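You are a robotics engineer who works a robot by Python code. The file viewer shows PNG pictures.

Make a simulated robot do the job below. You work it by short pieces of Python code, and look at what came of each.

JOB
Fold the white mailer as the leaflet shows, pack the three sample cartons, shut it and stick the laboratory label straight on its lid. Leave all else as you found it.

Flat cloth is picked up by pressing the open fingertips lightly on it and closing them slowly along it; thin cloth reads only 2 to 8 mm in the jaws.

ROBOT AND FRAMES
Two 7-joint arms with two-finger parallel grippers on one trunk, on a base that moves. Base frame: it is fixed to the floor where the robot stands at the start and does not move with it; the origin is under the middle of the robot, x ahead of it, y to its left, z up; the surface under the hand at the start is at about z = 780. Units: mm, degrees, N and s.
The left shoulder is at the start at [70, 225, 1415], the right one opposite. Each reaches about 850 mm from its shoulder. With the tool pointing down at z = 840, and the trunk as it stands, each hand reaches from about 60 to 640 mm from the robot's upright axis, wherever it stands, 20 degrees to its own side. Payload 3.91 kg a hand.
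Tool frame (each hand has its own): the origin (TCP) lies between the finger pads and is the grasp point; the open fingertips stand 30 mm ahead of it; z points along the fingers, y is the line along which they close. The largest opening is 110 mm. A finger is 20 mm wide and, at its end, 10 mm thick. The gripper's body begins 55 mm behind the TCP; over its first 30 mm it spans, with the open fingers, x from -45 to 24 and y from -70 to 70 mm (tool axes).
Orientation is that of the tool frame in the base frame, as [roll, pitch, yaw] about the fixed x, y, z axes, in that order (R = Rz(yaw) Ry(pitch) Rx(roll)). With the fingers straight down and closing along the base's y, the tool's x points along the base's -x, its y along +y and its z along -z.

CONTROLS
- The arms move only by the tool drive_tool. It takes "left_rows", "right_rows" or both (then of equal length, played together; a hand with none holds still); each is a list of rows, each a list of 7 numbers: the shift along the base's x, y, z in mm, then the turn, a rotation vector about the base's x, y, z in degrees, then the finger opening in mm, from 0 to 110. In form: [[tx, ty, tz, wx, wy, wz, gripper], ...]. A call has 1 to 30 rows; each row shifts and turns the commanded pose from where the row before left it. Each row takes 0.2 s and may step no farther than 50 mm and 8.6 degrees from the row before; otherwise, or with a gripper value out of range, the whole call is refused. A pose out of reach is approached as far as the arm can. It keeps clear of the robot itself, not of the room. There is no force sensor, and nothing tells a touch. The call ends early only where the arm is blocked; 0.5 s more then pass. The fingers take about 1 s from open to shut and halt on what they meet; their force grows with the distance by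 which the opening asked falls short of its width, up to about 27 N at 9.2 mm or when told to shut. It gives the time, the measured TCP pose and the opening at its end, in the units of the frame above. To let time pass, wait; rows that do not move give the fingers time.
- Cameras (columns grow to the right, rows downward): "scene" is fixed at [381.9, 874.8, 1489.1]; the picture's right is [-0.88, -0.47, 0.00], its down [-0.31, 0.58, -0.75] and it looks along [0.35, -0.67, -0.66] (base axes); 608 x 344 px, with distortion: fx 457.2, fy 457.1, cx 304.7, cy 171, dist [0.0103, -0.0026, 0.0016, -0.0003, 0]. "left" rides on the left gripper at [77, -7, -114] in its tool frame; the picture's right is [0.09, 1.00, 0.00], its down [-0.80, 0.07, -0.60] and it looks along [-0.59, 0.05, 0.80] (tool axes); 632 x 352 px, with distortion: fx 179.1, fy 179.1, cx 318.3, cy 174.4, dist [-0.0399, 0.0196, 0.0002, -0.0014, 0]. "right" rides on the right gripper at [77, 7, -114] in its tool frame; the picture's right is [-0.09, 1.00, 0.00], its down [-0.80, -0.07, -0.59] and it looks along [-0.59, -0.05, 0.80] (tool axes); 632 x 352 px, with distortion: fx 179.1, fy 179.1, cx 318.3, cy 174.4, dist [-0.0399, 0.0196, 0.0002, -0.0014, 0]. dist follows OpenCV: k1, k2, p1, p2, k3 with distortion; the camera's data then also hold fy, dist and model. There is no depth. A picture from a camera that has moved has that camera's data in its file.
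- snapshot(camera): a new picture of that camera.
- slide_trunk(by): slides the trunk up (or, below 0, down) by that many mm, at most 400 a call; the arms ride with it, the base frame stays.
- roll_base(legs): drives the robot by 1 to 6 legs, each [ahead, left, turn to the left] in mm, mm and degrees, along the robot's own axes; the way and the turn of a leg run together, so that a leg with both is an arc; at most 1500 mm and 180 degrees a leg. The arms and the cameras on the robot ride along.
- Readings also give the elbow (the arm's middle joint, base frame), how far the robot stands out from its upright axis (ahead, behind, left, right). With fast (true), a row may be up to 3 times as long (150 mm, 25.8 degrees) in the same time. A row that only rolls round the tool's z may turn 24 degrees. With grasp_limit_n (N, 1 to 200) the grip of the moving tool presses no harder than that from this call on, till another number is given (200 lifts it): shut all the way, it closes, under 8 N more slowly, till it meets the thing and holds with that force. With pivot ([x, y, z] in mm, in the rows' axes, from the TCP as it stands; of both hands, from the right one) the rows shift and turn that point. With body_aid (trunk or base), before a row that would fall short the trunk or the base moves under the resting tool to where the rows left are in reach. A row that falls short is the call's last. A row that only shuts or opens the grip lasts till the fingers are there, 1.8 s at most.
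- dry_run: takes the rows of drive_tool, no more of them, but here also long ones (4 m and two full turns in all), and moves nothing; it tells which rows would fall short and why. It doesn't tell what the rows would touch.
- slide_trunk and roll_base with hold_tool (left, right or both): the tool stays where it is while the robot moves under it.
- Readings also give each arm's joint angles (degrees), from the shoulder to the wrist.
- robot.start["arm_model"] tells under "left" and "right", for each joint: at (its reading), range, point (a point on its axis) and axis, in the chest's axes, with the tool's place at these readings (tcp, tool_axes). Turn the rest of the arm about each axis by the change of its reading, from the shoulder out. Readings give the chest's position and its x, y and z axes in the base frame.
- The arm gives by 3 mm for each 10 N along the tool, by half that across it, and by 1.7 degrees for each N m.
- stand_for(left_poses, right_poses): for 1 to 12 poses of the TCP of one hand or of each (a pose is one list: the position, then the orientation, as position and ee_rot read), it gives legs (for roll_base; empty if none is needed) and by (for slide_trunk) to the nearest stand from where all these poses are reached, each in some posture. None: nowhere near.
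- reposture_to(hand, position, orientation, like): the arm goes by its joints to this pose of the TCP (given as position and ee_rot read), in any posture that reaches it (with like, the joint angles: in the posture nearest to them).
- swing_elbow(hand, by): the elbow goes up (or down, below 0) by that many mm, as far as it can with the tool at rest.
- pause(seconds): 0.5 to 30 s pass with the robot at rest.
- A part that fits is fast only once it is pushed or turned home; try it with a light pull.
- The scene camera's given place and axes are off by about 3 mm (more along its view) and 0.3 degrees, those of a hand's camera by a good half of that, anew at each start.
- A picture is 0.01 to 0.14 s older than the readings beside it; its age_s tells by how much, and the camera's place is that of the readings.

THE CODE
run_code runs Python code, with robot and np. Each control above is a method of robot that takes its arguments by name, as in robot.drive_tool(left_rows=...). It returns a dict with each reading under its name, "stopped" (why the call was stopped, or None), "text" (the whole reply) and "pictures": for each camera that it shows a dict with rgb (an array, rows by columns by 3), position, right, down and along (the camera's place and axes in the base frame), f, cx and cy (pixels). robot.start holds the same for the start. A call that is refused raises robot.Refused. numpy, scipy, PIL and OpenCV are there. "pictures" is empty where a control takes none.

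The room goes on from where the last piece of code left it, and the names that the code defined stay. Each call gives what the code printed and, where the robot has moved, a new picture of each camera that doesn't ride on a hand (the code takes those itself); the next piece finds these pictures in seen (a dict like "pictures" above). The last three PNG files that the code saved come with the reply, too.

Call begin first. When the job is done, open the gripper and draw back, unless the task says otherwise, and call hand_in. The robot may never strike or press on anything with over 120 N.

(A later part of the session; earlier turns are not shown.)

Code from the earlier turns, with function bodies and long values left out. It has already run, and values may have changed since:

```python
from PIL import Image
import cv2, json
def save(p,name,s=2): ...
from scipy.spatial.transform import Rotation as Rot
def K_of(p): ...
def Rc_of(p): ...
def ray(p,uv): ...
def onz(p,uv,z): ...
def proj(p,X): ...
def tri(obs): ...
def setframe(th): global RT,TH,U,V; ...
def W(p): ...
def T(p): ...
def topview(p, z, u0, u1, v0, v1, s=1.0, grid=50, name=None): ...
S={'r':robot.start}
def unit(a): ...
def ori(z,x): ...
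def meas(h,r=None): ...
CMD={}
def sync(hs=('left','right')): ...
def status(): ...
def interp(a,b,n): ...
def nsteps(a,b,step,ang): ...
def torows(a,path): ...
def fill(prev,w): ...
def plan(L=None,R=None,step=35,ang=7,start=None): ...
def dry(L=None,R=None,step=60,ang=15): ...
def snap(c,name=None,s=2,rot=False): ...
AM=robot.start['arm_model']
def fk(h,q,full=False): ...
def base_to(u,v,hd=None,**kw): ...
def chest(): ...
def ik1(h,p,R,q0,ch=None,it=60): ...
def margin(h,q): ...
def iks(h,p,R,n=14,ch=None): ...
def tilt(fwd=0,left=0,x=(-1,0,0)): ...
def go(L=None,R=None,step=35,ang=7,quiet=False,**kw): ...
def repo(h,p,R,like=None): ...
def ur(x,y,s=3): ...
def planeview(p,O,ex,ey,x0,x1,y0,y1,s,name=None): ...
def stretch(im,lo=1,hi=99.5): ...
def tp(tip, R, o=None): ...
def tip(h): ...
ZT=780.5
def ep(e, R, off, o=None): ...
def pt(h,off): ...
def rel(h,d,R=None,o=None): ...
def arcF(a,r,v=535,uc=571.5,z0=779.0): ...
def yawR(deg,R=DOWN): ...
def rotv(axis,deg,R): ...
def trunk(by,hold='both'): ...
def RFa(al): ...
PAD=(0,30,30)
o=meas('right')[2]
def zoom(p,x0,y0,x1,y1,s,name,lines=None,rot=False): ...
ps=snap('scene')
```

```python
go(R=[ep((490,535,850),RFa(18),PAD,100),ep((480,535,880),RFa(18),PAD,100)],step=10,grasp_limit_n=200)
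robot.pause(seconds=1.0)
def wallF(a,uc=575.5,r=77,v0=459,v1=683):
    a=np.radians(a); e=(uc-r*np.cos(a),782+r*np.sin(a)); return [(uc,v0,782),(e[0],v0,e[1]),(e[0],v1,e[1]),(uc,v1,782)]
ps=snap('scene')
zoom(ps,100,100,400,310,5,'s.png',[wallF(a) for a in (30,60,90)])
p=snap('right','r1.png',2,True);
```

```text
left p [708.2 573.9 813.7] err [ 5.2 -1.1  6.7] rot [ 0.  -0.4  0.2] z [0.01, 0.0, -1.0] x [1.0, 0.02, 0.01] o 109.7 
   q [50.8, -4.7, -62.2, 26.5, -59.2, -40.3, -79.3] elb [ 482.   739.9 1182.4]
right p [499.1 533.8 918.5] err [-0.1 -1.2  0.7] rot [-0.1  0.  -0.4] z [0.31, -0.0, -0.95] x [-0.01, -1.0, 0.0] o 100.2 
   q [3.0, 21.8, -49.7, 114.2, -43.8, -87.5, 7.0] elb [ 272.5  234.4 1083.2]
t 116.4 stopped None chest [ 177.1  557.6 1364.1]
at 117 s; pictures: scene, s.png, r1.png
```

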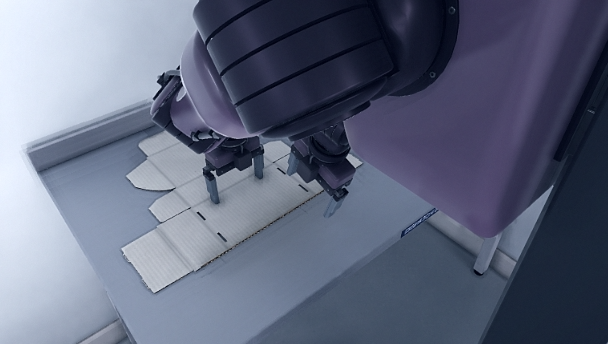

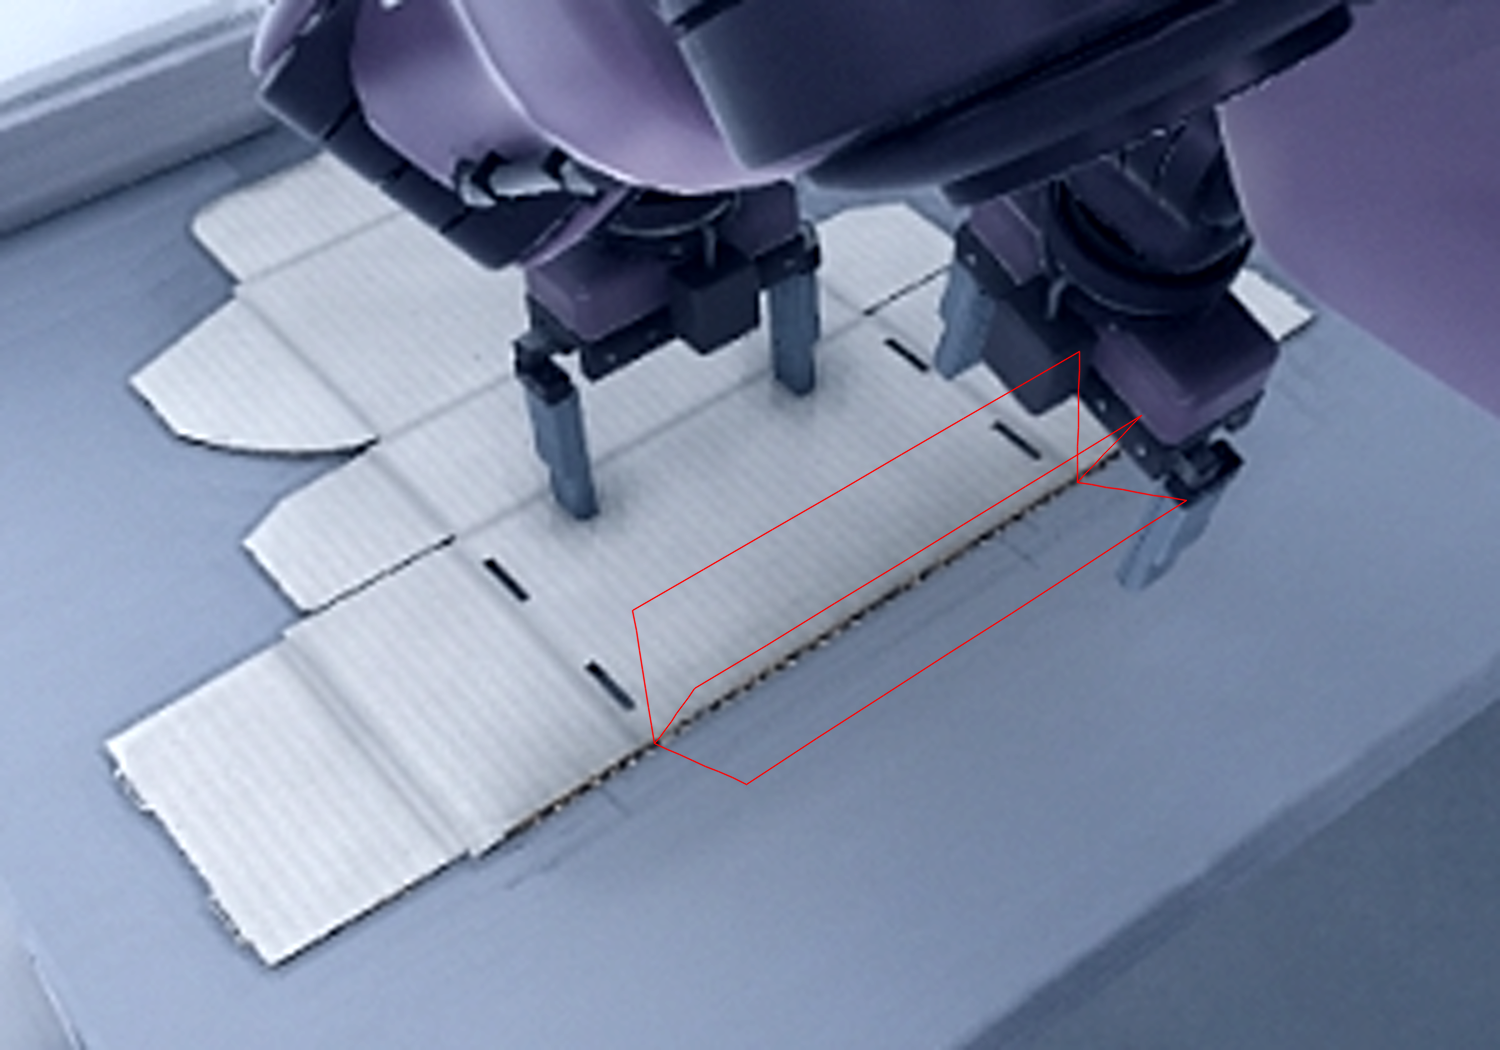

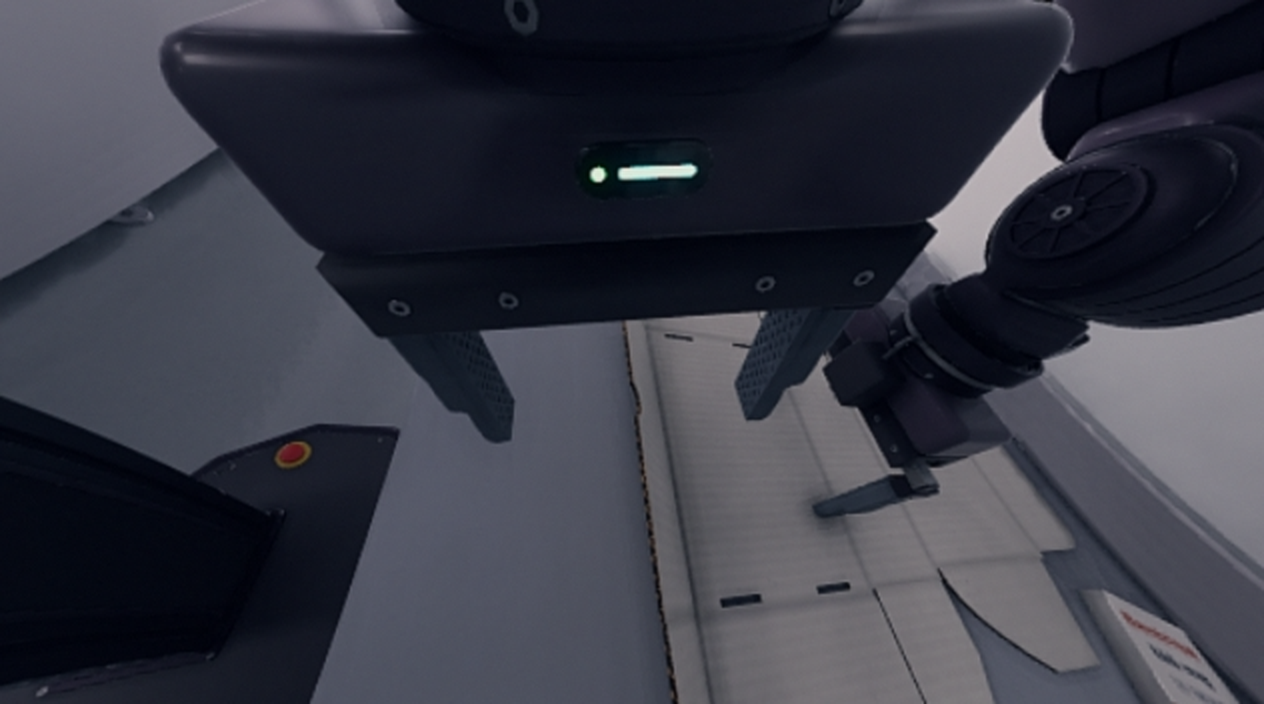

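```python
go(R=[ep((480,330,930),RFa(10),PAD,100)],quiet=True)
go(L=[rel('left',(3,0,2.5))],quiet=True)
go(L=[rel('left',(-150,0,0))],step=8)
ps=snap('scene')
topview(ps,782,350,950,200,900,2,50,'top.png');
```

```text
left p [559.1 575.  812.7] err [3.1 0.  3.2] rot [ 0.1 -0.2  0.2] z [0.0, 0.0, -1.0] x [1.0, 0.02, 0.0] o 109.9 
   q [32.9, 13.3, -65.3, 72.7, -70.8, -52.9, -51.9] elb [ 413.2  835.1 1122.3]
right p [504.5 329.7 964.2] err [ 0.1 -0.3 -0.6] rot [-0.  -0.3 -0.3] z [0.18, -0.0, -0.98] x [-0.01, -1.0, -0.0] o 100.2 
   q [-28.9, -7.3, 7.5, 131.9, -21.5, -92.2, -78.8] elb [ 120.5  369.5 1094.7]
t 125.3 stopped None chest [ 178.4  556.9 1364. ]
at 125 s; pictures: scene, top.png
```

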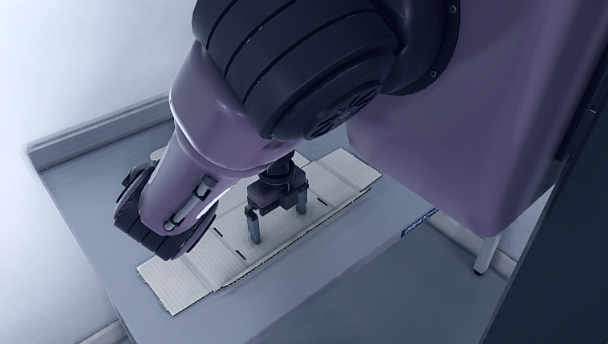

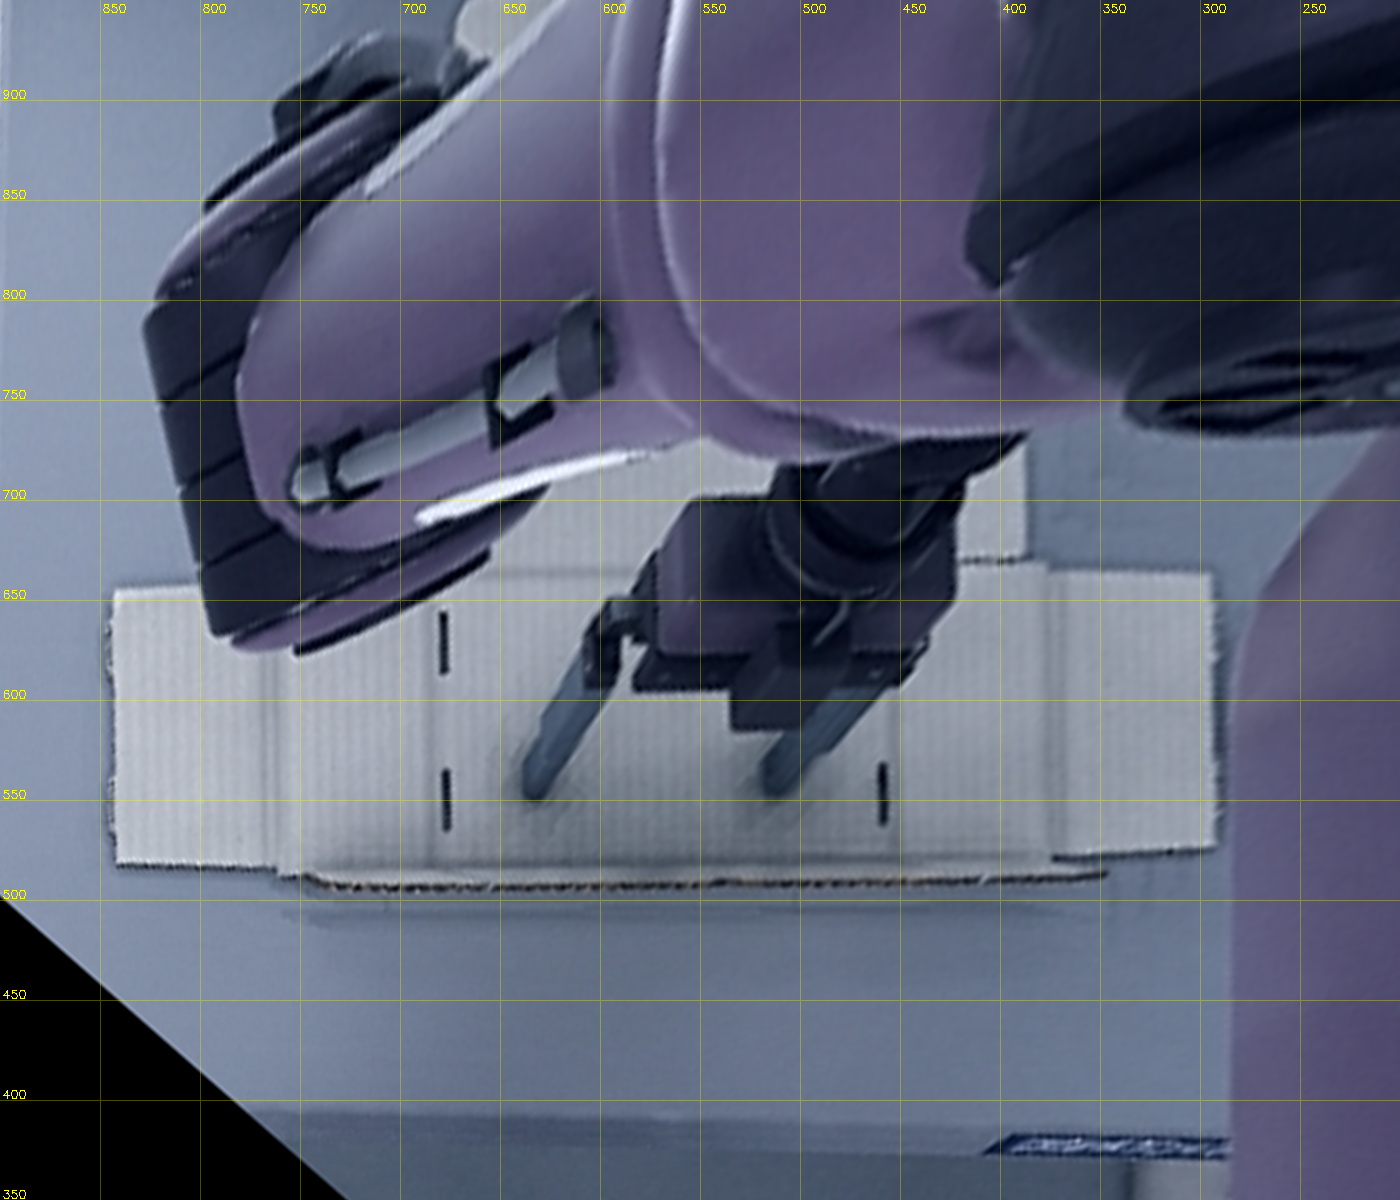

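```python
go(L=[rel('left',(0,0,4.5))],quiet=True)
go(L=[rel('left',(-120,0,0))],step=8)
go(L=[rel('left',(50,0,5)),rel('left',(60,0,110))],quiet=True)
ps=snap('scene')
pl=snap('left','l1.png',2,True)
topview(ps,782,350,950,200,900,2,50,'top.png');
```

```text
left p [436.5 573.  812.3] err [ 0.5 -2.  -1.7] rot [ 0.3 -0.1  0. ] z [0.0, 0.01, -1.0] x [1.0, 0.02, 0.0] o 109.9 
   q [21.2, 19.4, -69.6, 91.4, -72.5, -62.3, -40.1] elb [ 357.   862.8 1095.9]
right p [504.3 329.8 964.4] err [-0.  -0.2 -0.4] rot [-0.  -0.3 -0.3] z [0.18, -0.0, -0.98] x [-0.01, -1.0, -0.0] o 100.2 
   q [-28.8, -7.3, 7.5, 131.9, -21.5, -92.4, -78.8] elb [ 117.   372.2 1096. ]
t 129.9 stopped None chest [ 177.7  557.1 1363.5]
at 132 s; pictures: scene, l1.png, top.png
```

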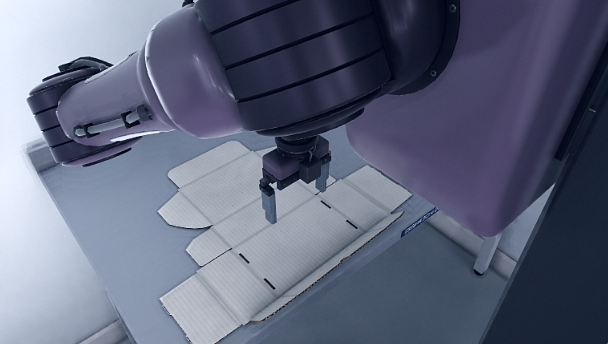

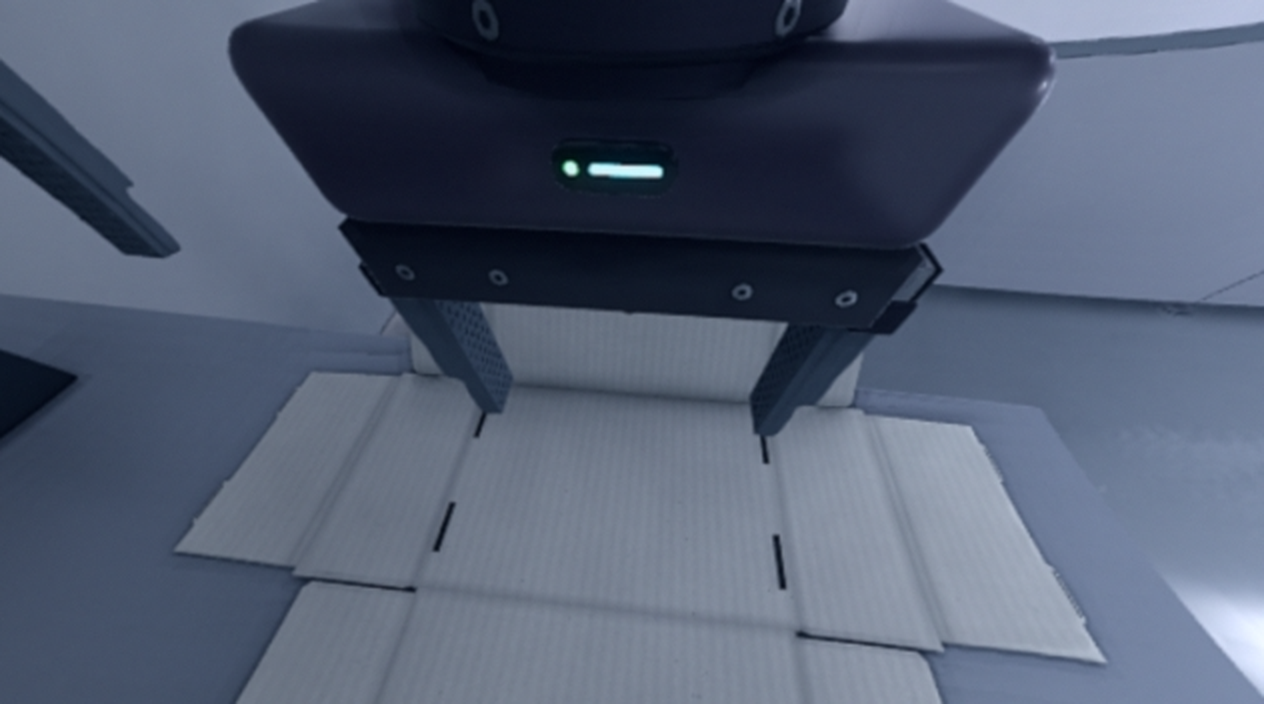

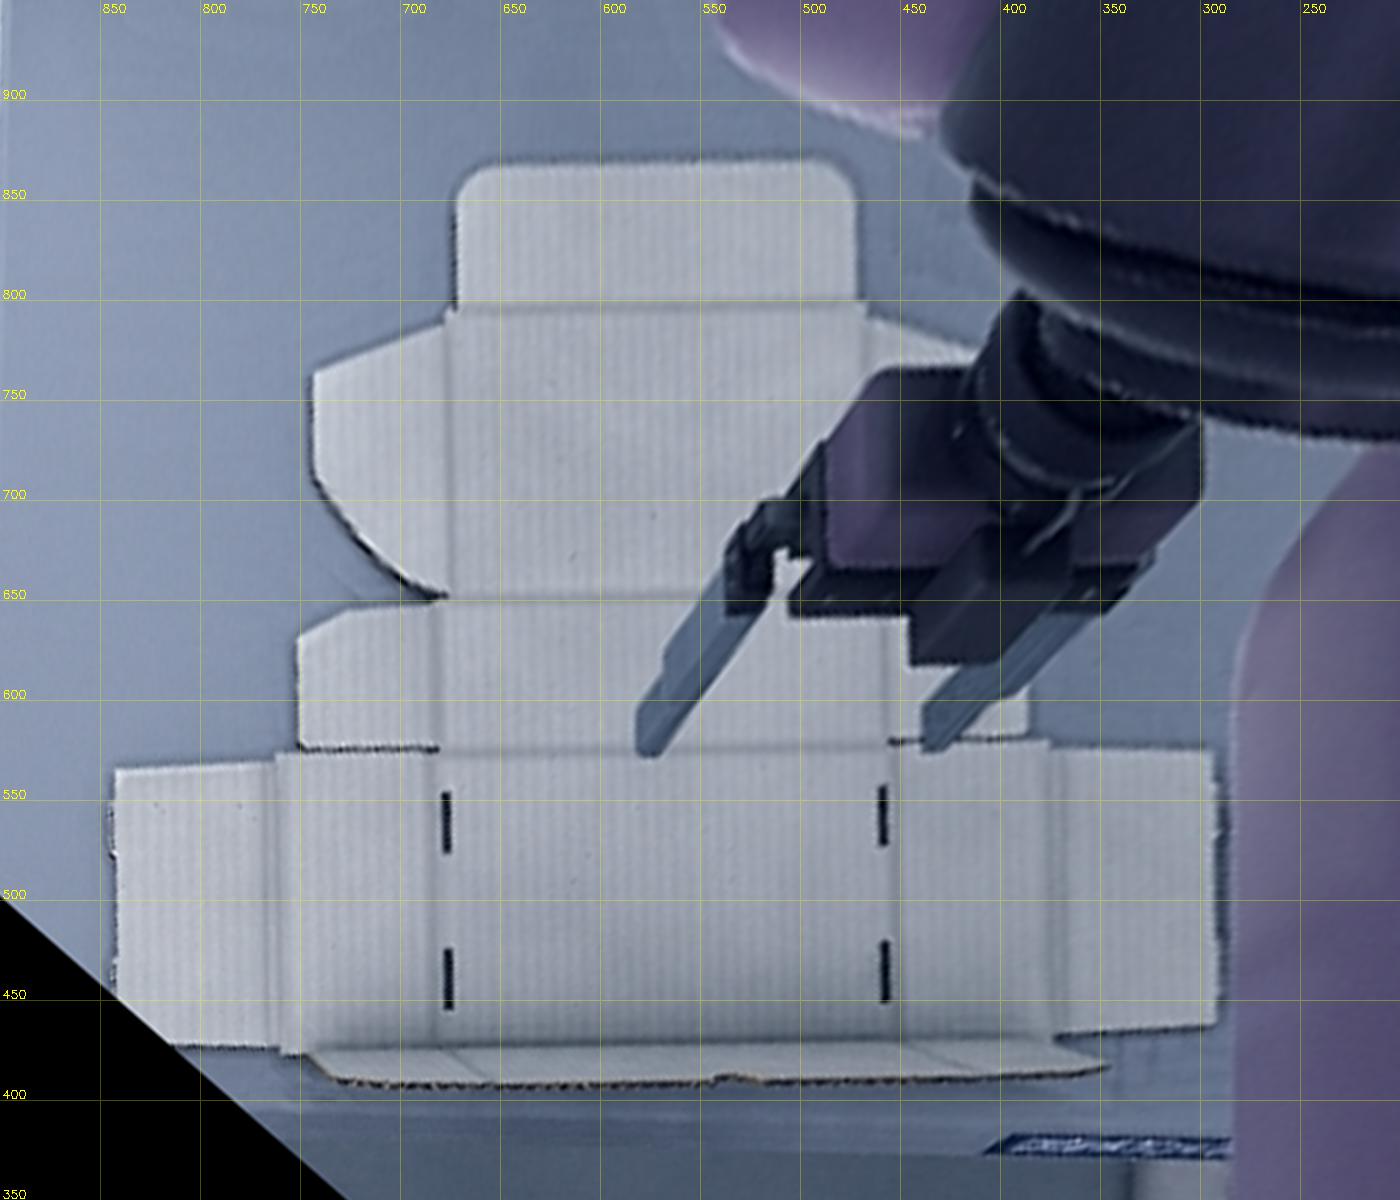

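```python
BX={'c':np.array([501.5,568.,ZT]),'a':0.9}
def RB(): return Rot.from_euler('z',BX['a'],degrees=True).as_matrix()
def B(x,y=None,z=None):
    p=np.array(x if y is None else (x,y,z),float); return BX['c']+p@RB().T
def Binv(p): return (np.array(p)-BX['c'])@RB()
def bp(e,R,off=(0,0,30),o=None): return ep(B(e),RB()@R,off,o)
def chk(h,poses,ch=None,q0=None):
    out=[]
    for w in poses:
        s=iks(h,w[0],w[1],8,ch); out.append(round(s[0][0]) if s else None)
    return out
def lidarc(a,r=293,y=-30): a=np.radians(a); return (74+r*np.cos(a),y,1+r*np.sin(a))
for ub,zc in ((175,1300),(230,1364),(260,1364),(260,1414),(290,1414)):
    ch=(np.array([ub+3,557,zc]),np.eye(3))
    print(ub,zc,chk('right',[bp(lidarc(a),RFa(al),(0,-35,30)) for a,al in ((0,-2.5),(20,-5),(40,-5),(60,0),(75,10),(90,20))],ch),chk('left',[bp((10,20,0),tilt(30))],ch))
```

```text
175 1300 [None, 7, 3, 11, 15, 15] [26]
230 1364 [None, 12, 5, 16, 18, 10] [31]
260 1364 [None, 13, 3, 18, 18, 6] [30]
260 1414 [None, 13, 8, 20, 20, 11] [32]
290 1414 [None, 15, 7, 21, 20, 8] [27]
at 132 s; pictures: none, as the robot has not moved
```

```python
def LFa(al): return rotv((0,1,0),-al,yawR(-90))
for ub,vb,zc in ((260,557,1280),(290,557,1320),(260,400,1340),(260,400,1290),(290,400,1340)):
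    ch=(np.array([ub+3,vb,zc]),np.eye(3))
    print(ub,vb,zc,'R',chk('right',[bp(lidarc(a),RFa(al),(0,-35,30)) for a,al in ((0,-2.5),(20,-5),(40,-5),(60,0),(75,10),(90,20))],ch) if vb>500 else '',chk('left',[bp((10,20,0),tilt(30))],ch),
     'L',chk('left',[bp(lidarc(a,y=30),LFa(al),(0,35,30)) for a,al in ((0,-2.5),(20,-5),(40,-5),(60,0),(75,10),(90,20))],ch),chk('right',[bp((10,-20,0),tilt(30))],ch))
```

```text
260 557 1280 R [14, 8, 10, 15, 17, 2] [16] L [16, 6, 11, 15, 15, None] [14]
290 557 1320 R [16, 10, 14, 18, 14, 1] [20] L [20, 9, 15, 18, 11, None] [23]
260 400 1340 R  [28] L [31, 15, 13, 15, 4, None] [12]
260 400 1290 R  [18] L [25, 10, 10, 13, 3, None] [6]
290 400 1340 R  [28] L [27, 14, 14, 17, None, None] [9]
at 132 s; pictures: none, as the robot has not moved
```

```python
go(L=[((560,620,930),yawR(-90)),((540,640,940),tilt(10))],quiet=True)
base_to(275,557)
trunk(-44,None)
s=iks('right',*bp((330,-120,90),RFa(0))[:2]); print(s[:3])
dry(R=[bp((330,-120,90),RFa(0)),bp(lidarc(0,300),RFa(-2.5),(0,-45,30))],L=[bp((10,20,60),tilt(30)),bp((10,20,0),tilt(30))]);
snap('left','l1.png',2,True);
```

```text
base [272.6 559. ] -20.9 None
left p [638.3 636.8 896.2] err [0. 0. 0.] rot [0. 0. 0.] z [0.17, -0.0, -0.98] x [-0.98, 0.0, -0.17] o 109.9 
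   q [63.2, 32.2, -94.8, 110.9, -76.8, -37.8, 165.7] elb [ 580.4  924.  1204.6]
right p [601.7 329.1 921. ] err [0. 0. 0.] rot [0. 0. 0.] z [0.18, -0.0, -0.98] x [-0.01, -1.0, 0.0] o 100.2 
   q [-29.0, -7.3, 7.8, 131.4, -22.5, -91.5, -78.0] elb [ 213.3  367.7 1056.7]
t 141.1 stopped None chest [ 276.6  557.7 1325.4]
[(20.869145649234866, array([  84.6,   12.1, -116.5,   60.5,  -63.1,    8.5,   50.6])), (17.232862436004506, array([ 26.3,  -5.8, -19. ,  70. ,  26.7, -97.5, -98.2])), (16.493754478966714, array([ 25.2,  -6.5,  -9.1,  71.3, -15. , -97.5, -65.3]))]
left hand would fall short: row 2, 3, 4 (row 2: joint 5, 7 at its end (1 is at the shoulder); short by 9.0 mm and 1.0 degrees; another posture of the arm reaches the last pose; with body_aid the robot looks for a place from which the rows are in reach)
right hand would fall short: row 8 (row 8: the arm would meet the robot's body; short by 8.0 mm and 0.0 degrees; another posture of the arm reaches the last pose; with body_aid the robot looks for a place from which the rows are in reach)
at 141 s; pictures: scene, l1.png
```

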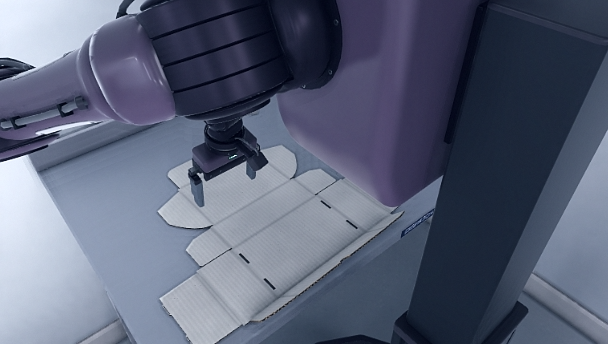

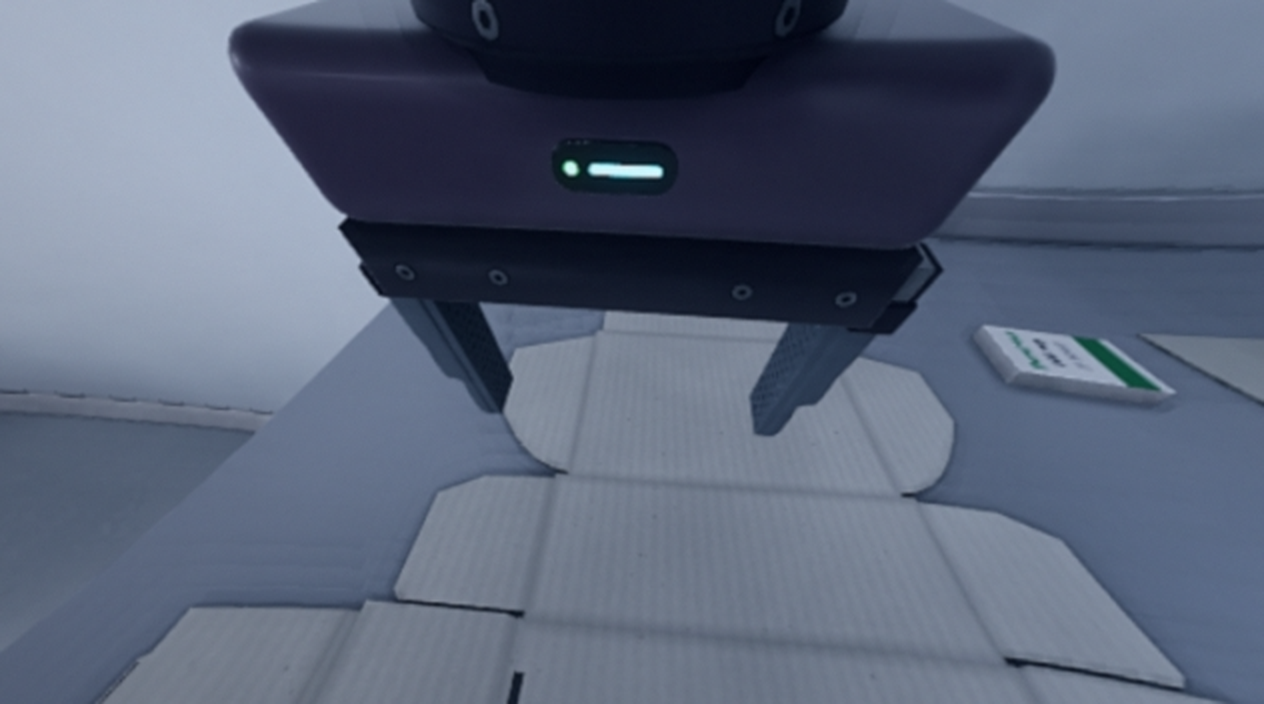

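```python
def jpath(h,q1):
    q0=np.array(S['r'][h+'_joint angles']); c,C=chest(); P=[]
    for t in np.linspace(0,1,7):
        p,R,pts,ax=fk(h,q0+(np.array(q1)-q0)*t,True); P.append(np.r_[c+C@(p+30*R[:,2]),c+C@pts[3]])
    print(np.array(P))
def track(h,poses,q0,ch=None):
    q=np.array(q0,float); ms=[]; Q=[]
    for w in poses:
        q,ok=ik1(h,w[0],w[1],q,ch); ms.append(margin(h,q) if ok else -1); Q.append(q)
    return min(ms),Q
def best(h,poses,n=16,ch=None,show=3):
    out=[]
    for m,q in iks(h,poses[0][0],poses[0][1],n,ch):
        mm,Q=track(h,poses,q,ch); out.append((mm,Q))
    out.sort(key=lambda a:-a[0])
    for mm,Q in out[:show]: print(h,round(mm,1),Q[0],Q[-1])
    return out
wl=[bp((10,40,120),tilt(30)),bp((10,20,0),tilt(30))]
bl=best('left',wl); jpath('left',bl[0][1][0])
wr=[bp((300,-120,130),RFa(0))]+[bp(lidarc(a),RFa(al),(0,-35,30)) for a,al in ((0,-2.5),(20,-5),(40,-5),(60,0),(75,10))]
br=best('right',wr); jpath('right',br[0][1][0])
```

```text
left 12.6 [-52.5  -3.  -51.6 131.4  65.1 -29.7 -39.3] [-44.3  -0.5 -43.2 108.2  49.3 -28.3 -13.9]
left 12.6 [-52.2  -2.8 -51.8 131.4  65.5 -29.8 -39.2] [-44.   -0.2 -43.4 108.2  49.6 -28.5 -13.7]
left 9.8 [  43.6   36.7 -113.2  134.2   -4.3  -95.9  113.7] [  45.6   23.2 -124.1  111.1   -8.7  -83.8  130.7]
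[[ 640.4  636.9  868.1  579.7  923.6 1205.1]
 [ 521.7  458.5  877.7  537.6  896.  1126.4]
 [ 466.1  333.5  971.4  467.3  867.6 1065.4]
 [ 501.9  293.3 1066.1  377.4  838.7 1032.4]
 [ 581.1  344.3 1081.4  279.8  809.6 1033.3]
 [ 607.9  463.9 1003.   187.8  780.5 1068.6]
 [ 510.9  608.1  900.5  114.2  751.5 1133.9]]
right 0.1 [ 73.   21.1 -85.6  69.8 -82.7 -14.1  46. ] [103.1  16.8 -96.1 124.7 -83.9  -0.5 106.5]
right 0.1 [ 73.   21.1 -85.6  69.8 -82.7 -14.1  45.9] [103.1  16.8 -96.1 124.7 -83.9  -0.5 106.5]
right 0.0 [ 73.2  21.3 -85.9  70.  -82.5 -13.9  46.1] [103.1  16.8 -96.1 124.7 -83.8  -0.5 106.5]
[[ 604.4  329.   892.5  214.5  368.  1055.3]
 [ 728.9  470.2  940.3  298.7  348.3 1028.4]
 [ 769.1  608.3  989.9  385.9  328.2 1028.3]
 [ 752.9  694.3  991.6  467.9  307.6 1054. ]
 [ 737.3  693.7  945.6  537.2  286.3 1102.2]
 [ 758.2  603.1  900.7  587.8  264.  1167.5]
 [ 803.4  452.7  910.5  615.7  240.9 1243.3]]
at 141 s; pictures: none, as the robot has not moved
```

```python
def swing(h,by):
    r=robot.swing_elbow(hand=h,by=by); S['r']=r; print(h,r[h+'_joint angles'],T(r[h+'_elbow']),r['stopped']); return r
go(R=[bp((290,-130,110),RFa(0))],quiet=True)
swing('right',100); swing('left',-120)
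dry(R=[bp(lidarc(0,300),RFa(-2.5),(0,-45,30))]+wr[1:],L=[bp((10,20,60),tilt(30)),bp((10,20,0),tilt(30))]);
status()
```

```text
right [29.3, 4.5, -39.6, 75.7, 74.5, -112.2, -129.8] [ 500.9  321.3 1068.7] None
left [54.9, 32.7, -84.8, 110.7, -83.1, -42.2, 163.6] [ 562.4  926.1 1173.7] None
left hand would fall short: row 2, 3 (row 2: joint 5, 7 at its end (1 is at the shoulder); short by 52.0 mm and 6.0 degrees; another posture of the arm reaches the last pose; with body_aid the robot looks for a place from which the rows are in reach)
right hand would fall short: row 5 (row 5: the arm would meet the robot's body; short by 5.0 mm and 0.0 degrees; another posture of the arm reaches the last pose; with body_aid the robot looks for a place from which the rows are in reach)
left p [638.2 638.5 895.7] err [-0.1  1.7 -0.5] rot [-0.1  0.1 -0. ] z [0.17, -0.0, -0.99] x [-0.99, 0.0, -0.17] o 109.9 
   q [54.9, 32.7, -84.8, 110.7, -83.1, -42.2, 163.6] elb [ 562.4  926.1 1173.7]
right p [794.  442.3 916.4] err [ 0.5 -0.2 -4.1] rot [ 0.2  0.1 -0.1] z [-0.0, 0.0, -1.0] x [0.01, -1.0, -0.0] o 100.2 
   q [29.3, 4.5, -39.6, 75.7, 74.1, -112.3, -129.5] elb [ 500.9  321.3 1068.7]
t 146.4 stopped None chest [ 278.4  556.7 1321.3]
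at 146 s; pictures: scene
```

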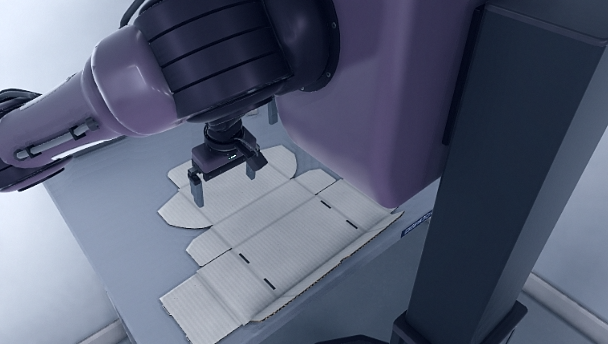

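```python
def ikopt(h,p,R,q0,ch=None,n=40):
    # null-space climb of margin, staying with j6>-85
    lo,hi=np.array(AM[h]['range'],float).T; lo=lo.copy(); lo[5]=-88; hi=hi.copy(); hi[5]=88
    q,ok=ik1(h,p,R,q0,ch)
    if not ok: return q,-1
    def cost(q): return np.sum(np.exp(-(q-lo)/12)+np.exp(-(hi-q)/12))
    st=8.
    for i in range(n):
        P,Rt,pts,axs=fk(h,q,True); J=np.r_[np.cross(axs,P-pts).T/300,axs.T]; nv=np.linalg.svd(J)[2][-1]
        cs=[]
        for sg in (1,-1):
            q2,ok=ik1(h,p,R,q+sg*st*nv,ch,15)
            if ok: cs.append((cost(q2),q2))
        cs.sort(key=lambda a:a[0])
        if cs and cs[0][0]<cost(q)-1e-5: q=cs[0][1]
        else:
            st/=2
            if st<1.5: break
    return q,float(np.min(np.minimum(q-lo,hi-q)))
SEED={'left':[40,25,-60,85,-55,-45,60],'right':[40,25,-60,85,-55,-45,30]}
def good(h,poses,ch=None,q0=None,show=True):
    q=q0 if q0 is not None else SEED[h]; out=[]
    for i,w in enumerate(poses):
        q1,m=ikopt(h,w[0],w[1],q,ch)
        if m<0 and i==0:
            for j7 in (-120,-40,40,120):
                q1,m=ikopt(h,w[0],w[1],list(q[:6])+[j7],ch)
                if m>0: break
        if m>0: q=q1
        out.append((m,q1))
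        if show: print(h,round(m),np.round(q1))
    return out
RH=ori((0.42,-0.3,-0.86),(0,1,0))
gl=good('left',[bp((30,40,130),RH),bp((10,10,0),RH)]); jpath('left',gl[0][1])
gr=good('right',wr+[bp(lidarc(90),RFa(20),(0,-35,30))]); jpath('right',gr[0][1])
```

```text
left 4 [-15.  49. -65. 140.  33. -62. -51.]
left 29 [-10.  40. -74. 115.  30. -47. -42.]
[[ 640.   636.1  866.8  562.4  925.1 1171.3]
 [ 593.9  565.5  855.3  523.7  937.7 1137. ]
 [ 566.1  518.5  867.6  479.9  950.  1112.4]
 [ 555.3  501.1  888.   433.4  962.  1098.1]
 [ 553.3  513.9  904.7  386.5  973.7 1094.3]
 [ 548.6  552.3  911.8  341.7  984.9 1100.5]
 [ 530.9  608.6  910.5  301.1  995.6 1115.6]]
right 22 [  94.   17. -120.   77.  -62.   10.   61.]
right 5 [  71.  -17. -142.   23.  -51.   33.   59.]
right 19 [  87.   -4. -123.   51.  -65.   22.   58.]
right 21 [ 104.    4. -123.   79.  -63.   24.   74.]
right 25 [ 119.   11. -120.  107.  -59.   21.   93.]
right 16 [ 128.   10. -115.  128.  -58.   10.  113.]
right 1 [ 133.   -1. -105.  143.  -62.    3.  140.]
[[ 791.1  440.6  887.8  503.   319.3 1067.2]
 [ 909.7  448.   974.4  545.   311.3 1099.7]
 [ 987.5  538.2 1067.6  580.   302.5 1138.7]
 [ 986.8  654.8 1090.4  607.   292.7 1182.9]
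 [ 933.4  699.9 1023.5  625.4  281.9 1230.9]
 [ 869.1  619.8  933.6  634.6  270.2 1281.1]
 [ 803.4  452.7  910.5  634.3  257.7 1332. ]]
at 146 s; pictures: none, as the robot has not moved
```

```python
w=bp((40,90,125),RH); g=good('left',[w],q0=gl[0][1]); 
go(L=[(None,None,0)],R=[bp((200,-170,120),RFa(10))],quiet=True)
repo('left',w[0],w[1],g[0][1])
w=bp((220,-170,130),RFa(10)); g=good('right',[w],q0=[70,25,-90,85,-65,-15,50]); jpath('right',g[0][1])
```

```text
left 1 [  5.  70. -73. 143.   6. -54. -11.]
left p [528.2 667.1 932. ] err [ 0.8 -0.3  0.8] rot [0.  0.2 0.2] z [0.42, -0.29, -0.86] x [0.11, 0.96, -0.27] o 0.1 
   q [4.2, 69.3, -72.7, 142.6, 6.6, -54.9, -11.7] elb [ 362.1 1055.4 1197.8]
right p [700.2 402.6 927.5] err [ 1.3  1.5 -2.5] rot [-0.3  0.2 -0. ] z [0.17, -0.0, -0.99] x [0.02, -1.0, 0.01] o 100.2 
   q [7.9, 19.8, -39.7, 110.2, 67.9, -104.9, -116.6] elb [ 394.   238.7 1040.5]
t 151.4 stopped None chest [ 276.7  560.4 1322.7]
right 23 [  92.   39. -117.  108.  -61.  -15.   65.]
[[ 702.5  403.8  899.5  395.7  244.6 1041.4]
 [ 803.   446.   974.7  457.5  231.  1065.8]
 [ 854.   530.9 1043.2  509.9  216.8 1103.7]
 [ 845.2  612.8 1056.9  550.2  202.3 1152. ]
 [ 805.2  631.1 1006.5  576.3  187.3 1207.2]
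 [ 764.5  553.6  936.7  587.5  172.  1265.2]
 [ 724.2  401.   910.5  583.6  156.7 1322.1]]
at 151 s; pictures: scene
```

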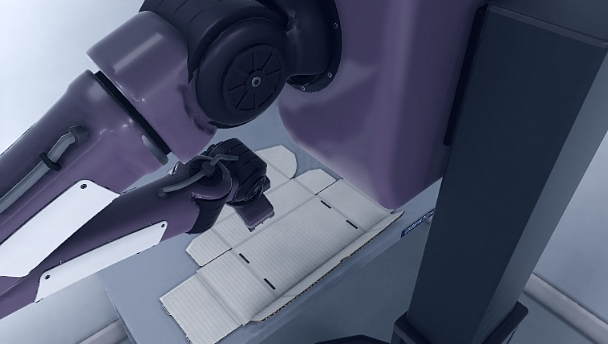

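```python
repo('right',w[0],w[1],g[0][1])
sync()
go(L=[bp((20,10,15),RH)],R=[bp((375,-25,40),RFa(-2.5),(0,-45,30),90)])
p=snap('right','r1.png',2,True)
def boxview(p,z,x0,x1,y0,y1,s,grid,name,lines=None):
    xs=np.arange(x1,x0,-1/s); ys=np.arange(y1,y0,-1/s); YY,XX=np.meshgrid(ys,xs)
    X=B(np.c_[XX.ravel(),YY.ravel(),np.full(XX.size,z)])@RT.T
    uv=proj(p,X).astype(np.float32)
    im=np.ascontiguousarray(stretch(cv2.remap(p['rgb'],uv[:,0].reshape(XX.shape),uv[:,1].reshape(XX.shape),cv2.INTER_CUBIC),0.5,99.9))
    ov=im.copy()
    for x in np.arange(np.ceil(x0/grid)*grid,x1,grid): r=int(round((x1-x)*s)); cv2.line(ov,(0,r),(im.shape[1],r),(255,255,0),1)
    for y in np.arange(np.ceil(y0/grid)*grid,y1,grid): c=int(round((y1-y)*s)); cv2.line(ov,(c,0),(c,im.shape[0]),(255,255,0),1)
    im=cv2.addWeighted(ov,0.25,im,0.75,0)
    for x in np.arange(np.ceil(x0/grid)*grid,x1,grid): cv2.putText(im,str(int(x)),(2,int((x1-x)*s)-2),0,0.4,(255,255,0),1)
    for y in np.arange(np.ceil(y0/grid)*grid,y1,grid): cv2.putText(im,str(int(y)),(int((y1-y)*s)+2,12),0,0.4,(255,255,0),1)
    for L in (lines or []):
        for a,b in zip(L[:-1],L[1:]): cv2.line(im,(int(round((y1-a[1])*s)),int(round((x1-a[0])*s))),(int(round((y1-b[1])*s)),int(round((x1-b[0])*s))),(255,0,0),1)
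    Image.fromarray(im).save(name)
boxview(p,2,200,420,-180,80,4,20,'top.png')
```

```text
left p [527.5 665.9 932.4] err [ 0.1 -1.5  1.2] rot [0.  0.2 0.3] z [0.42, -0.29, -0.86] x [0.11, 0.96, -0.27] o 0.1 
   q [4.4, 70.0, -72.4, 143.5, 5.8, -55.3, -10.8] elb [ 357.1 1057.7 1198.8]
right p [718.6 401.6 939.7] err [-0.3  0.2 -0.3] rot [-0.1 -0.1  0. ] z [0.18, 0.0, -0.98] x [0.02, -1.0, 0.0] o 100.2 
   q [90.4, 40.4, -113.5, 109.5, -63.7, -16.7, 65.6] elb [ 582.3  147.8 1310.3]
t 155.9 stopped None chest [ 276.8  557.6 1317.4]
left p [508.1 589.1 820.1] err [-0.5  2.  -1.1] rot [-0.1  0.  -0.2] z [0.42, -0.3, -0.86] x [0.12, 0.96, -0.27] o 0.1 
   q [2.7, 43.7, -85.7, 119.2, 31.7, -51.9, -34.4] elb [ 358.4  974.5 1083.6]
right p [834.  546.6 853.4] err [ 0.8 -1.6  1. ] rot [ 0.2  0.1 -0.1] z [-0.05, 0.0, -1.0] x [0.01, -1.0, -0.0] o 89.9 
   q [76.8, -9.1, -119.8, 34.7, -64.3, 16.1, 49.2] elb [ 625.6  394.6 1241.4]
t 158.3 stopped None chest [ 277.9  559.3 1315.8]
at 158 s; pictures: scene, r1.png, top.png
```

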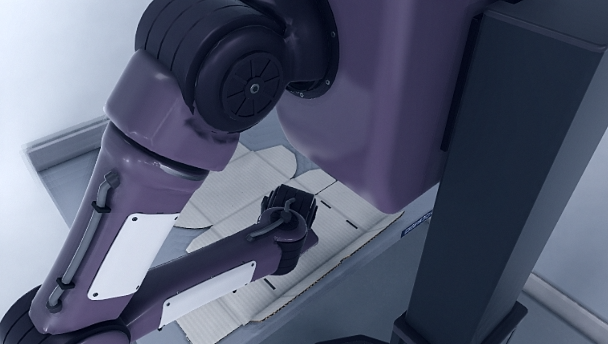

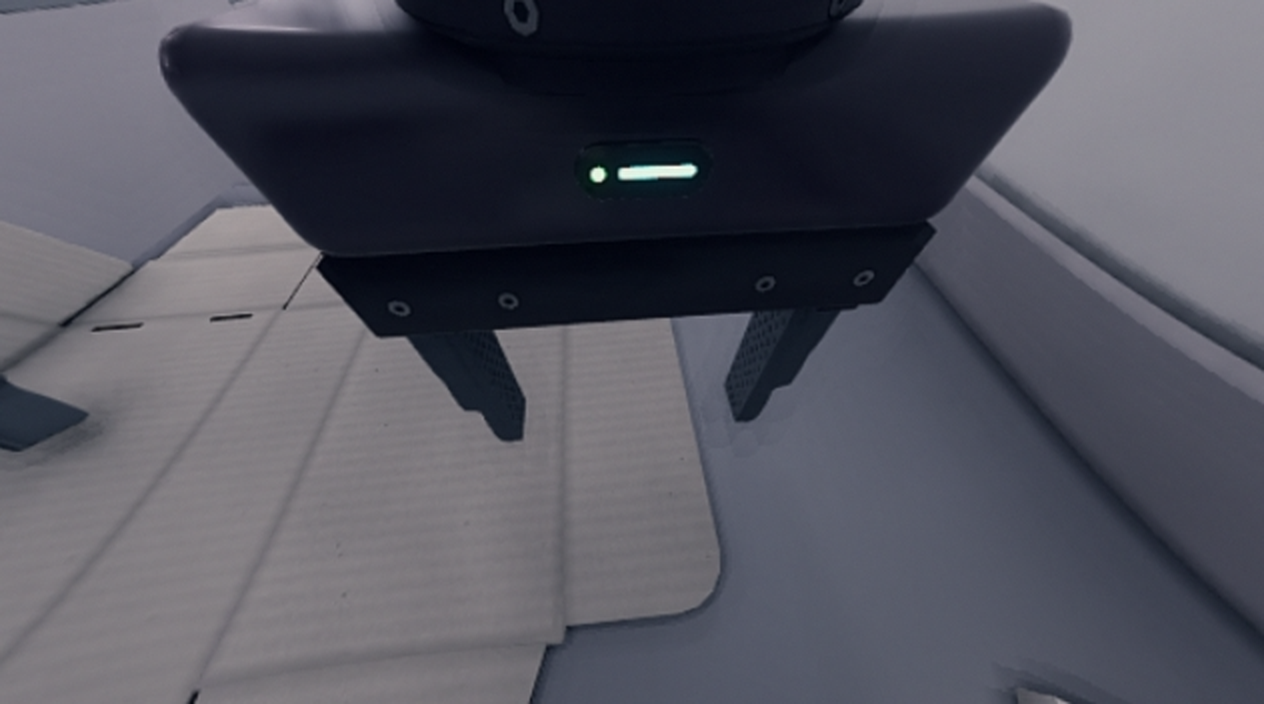

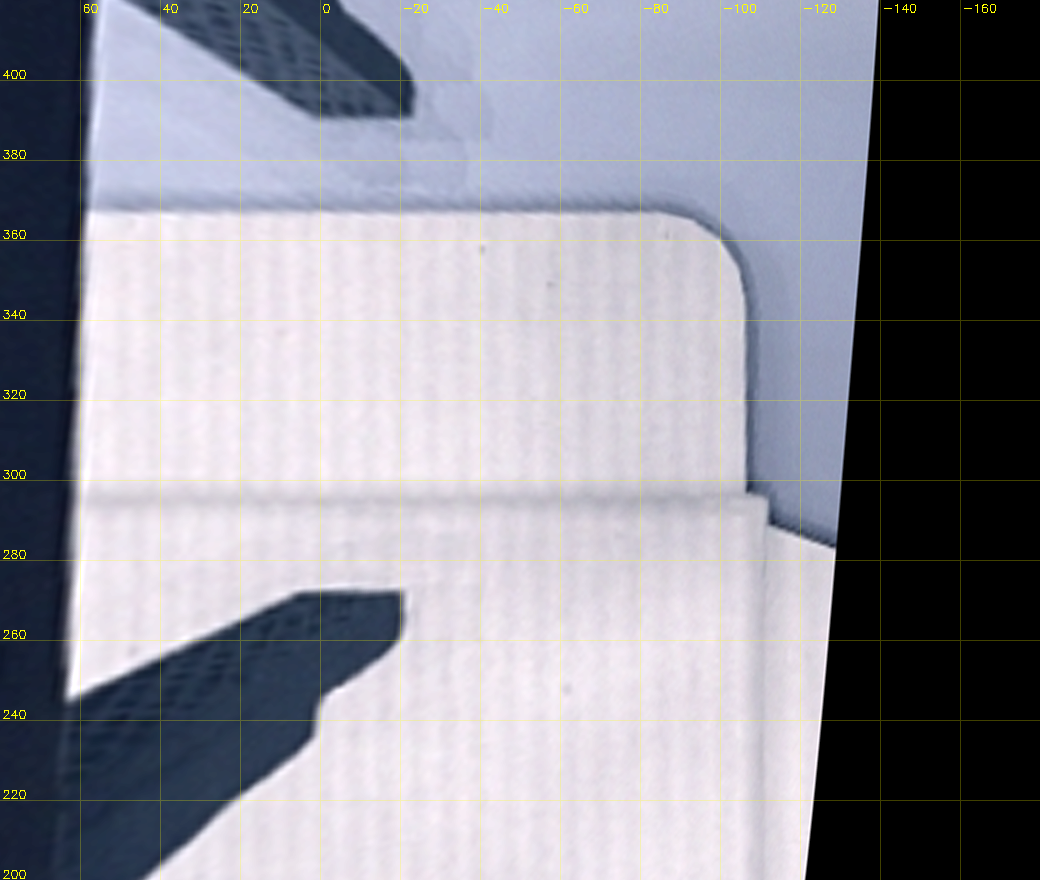

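```python
def err(h): return meas(h)[0]-CMD[h][0]
def mv(h,ws,**kw): return go(**{('L' if h=='left' else 'R'):ws},**kw)
def press(h,depth=6,stepz=1.5,maxd=25,d=(0,0,-1)):
    d=unit(d); e0=-err(h)@d; tot=0
    while tot<maxd:
        mv(h,[rel(h,d*stepz)],quiet=True); tot+=stepz
        e=-err(h)@d-e0
        if e>=depth-stepz/2: break
    print('press',h,'moved',tot,'lag',round(e,1),'tip',Binv(tip(h)))
def padpt(h,sg): o=meas(h)[2]; return Binv(pt(h,(0,sg*o/2,30)))
def hook(h,sg,lim=3.5,close=20):
    o0=CMD[h][2]
    mv(h,[(None,None,o0-close)],quiet=True,grasp_limit_n=lim)
    for k in range(6):
        o=meas(h)[2]; print('  hook',o,padpt(h,sg),err(h))
        if o<o0-5: break
        mv(h,[rel(h,(0,0,0.5))]*3,quiet=True)
    mv(h,[rel(h,(0,0,0))]*4,quiet=True); print('  hook end',meas(h)[2],padpt(h,sg),err(h))
go(L=[bp((20,10,11),RH)],R=[bp((372,-20,4),RFa(-3),(0,-45,30),90)],step=15,quiet=True)
press('left',6.5)
press('right',1.5,1.0)
print(padpt('right',-1))
hook('right',-1)
p=snap('right','r1.png',2,True)
```

```text
press left moved 10.5 lag 6.7 tip [19.9 10.8  6.3]
press right moved 6.0 lag 1.3 tip [327.8 -21.2   2.7]
[372.5 -21.2   0.6]
  hook 69.6 [365.9 -20.1   0.2] [ 3.8 -0.1  1.4]
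  hook end 71.4 [364.2 -20.    1.2] [ 1.3 -0.1  2.5]
at 172 s; pictures: scene, r1.png
```

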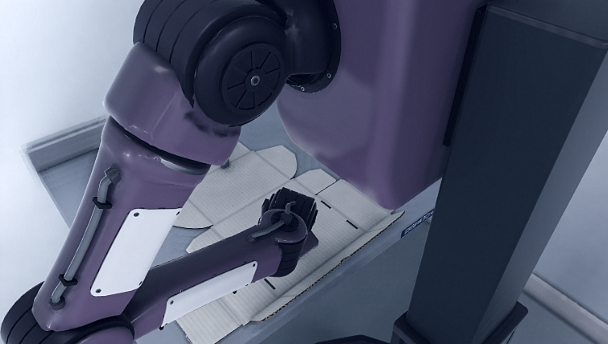

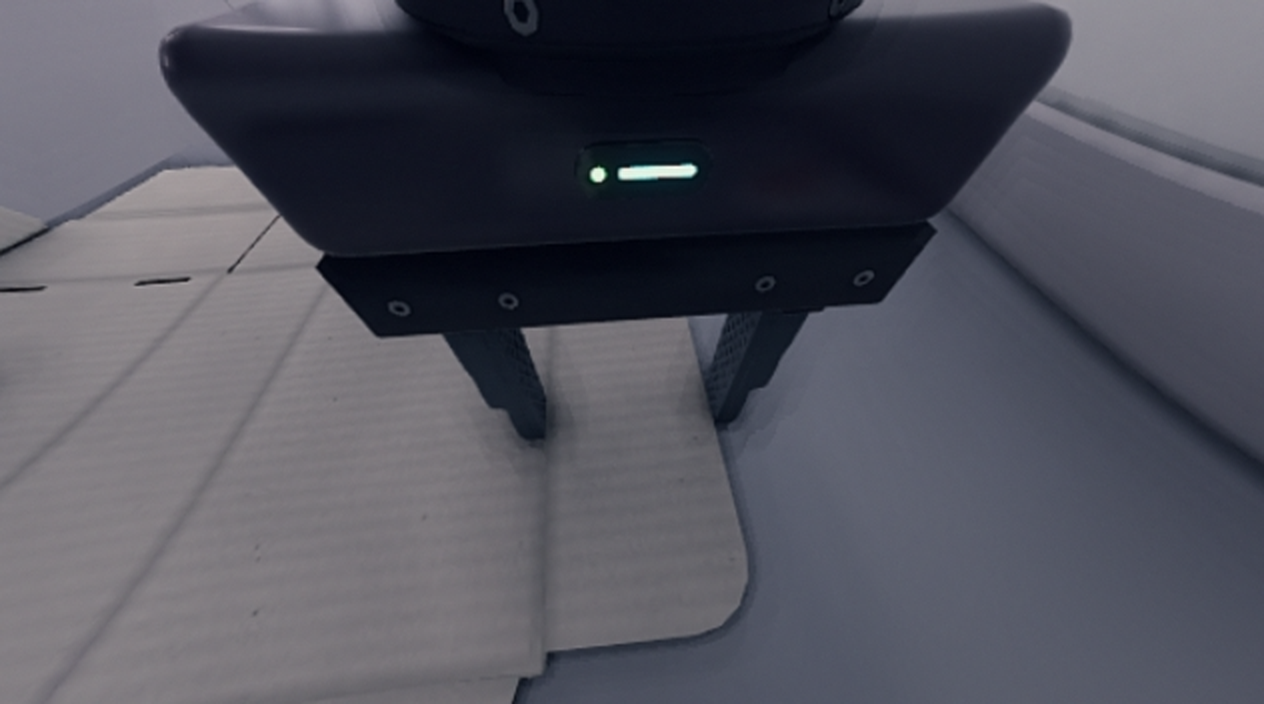

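```python
go(R=[(None,None,45)],quiet=True); print(meas('right')[2],padpt('right',-1),err('right'))
go(R=[rel('right',(-0.5,0,5))],step=0.7,quiet=True); print(meas('right')[2],padpt('right',-1),err('right'))
go(R=[rel('right',(-2,0,25))],step=2,quiet=True); print(meas('right')[2],padpt('right',-1),err('right'))
p=snap('right','r1.png',2,True);snap('left','l1.png',2,True);
```

```text
66.9 [364.2 -19.9  -0.3] [3.5 0.  0.9]
67.3 [363.  -20.6   3. ] [ 2.6 -0.6 -0.8]
67.4 [361.6 -21.6  28.8] [ 3.1 -1.5 -0.1]
at 183 s; pictures: scene, r1.png, l1.png
```

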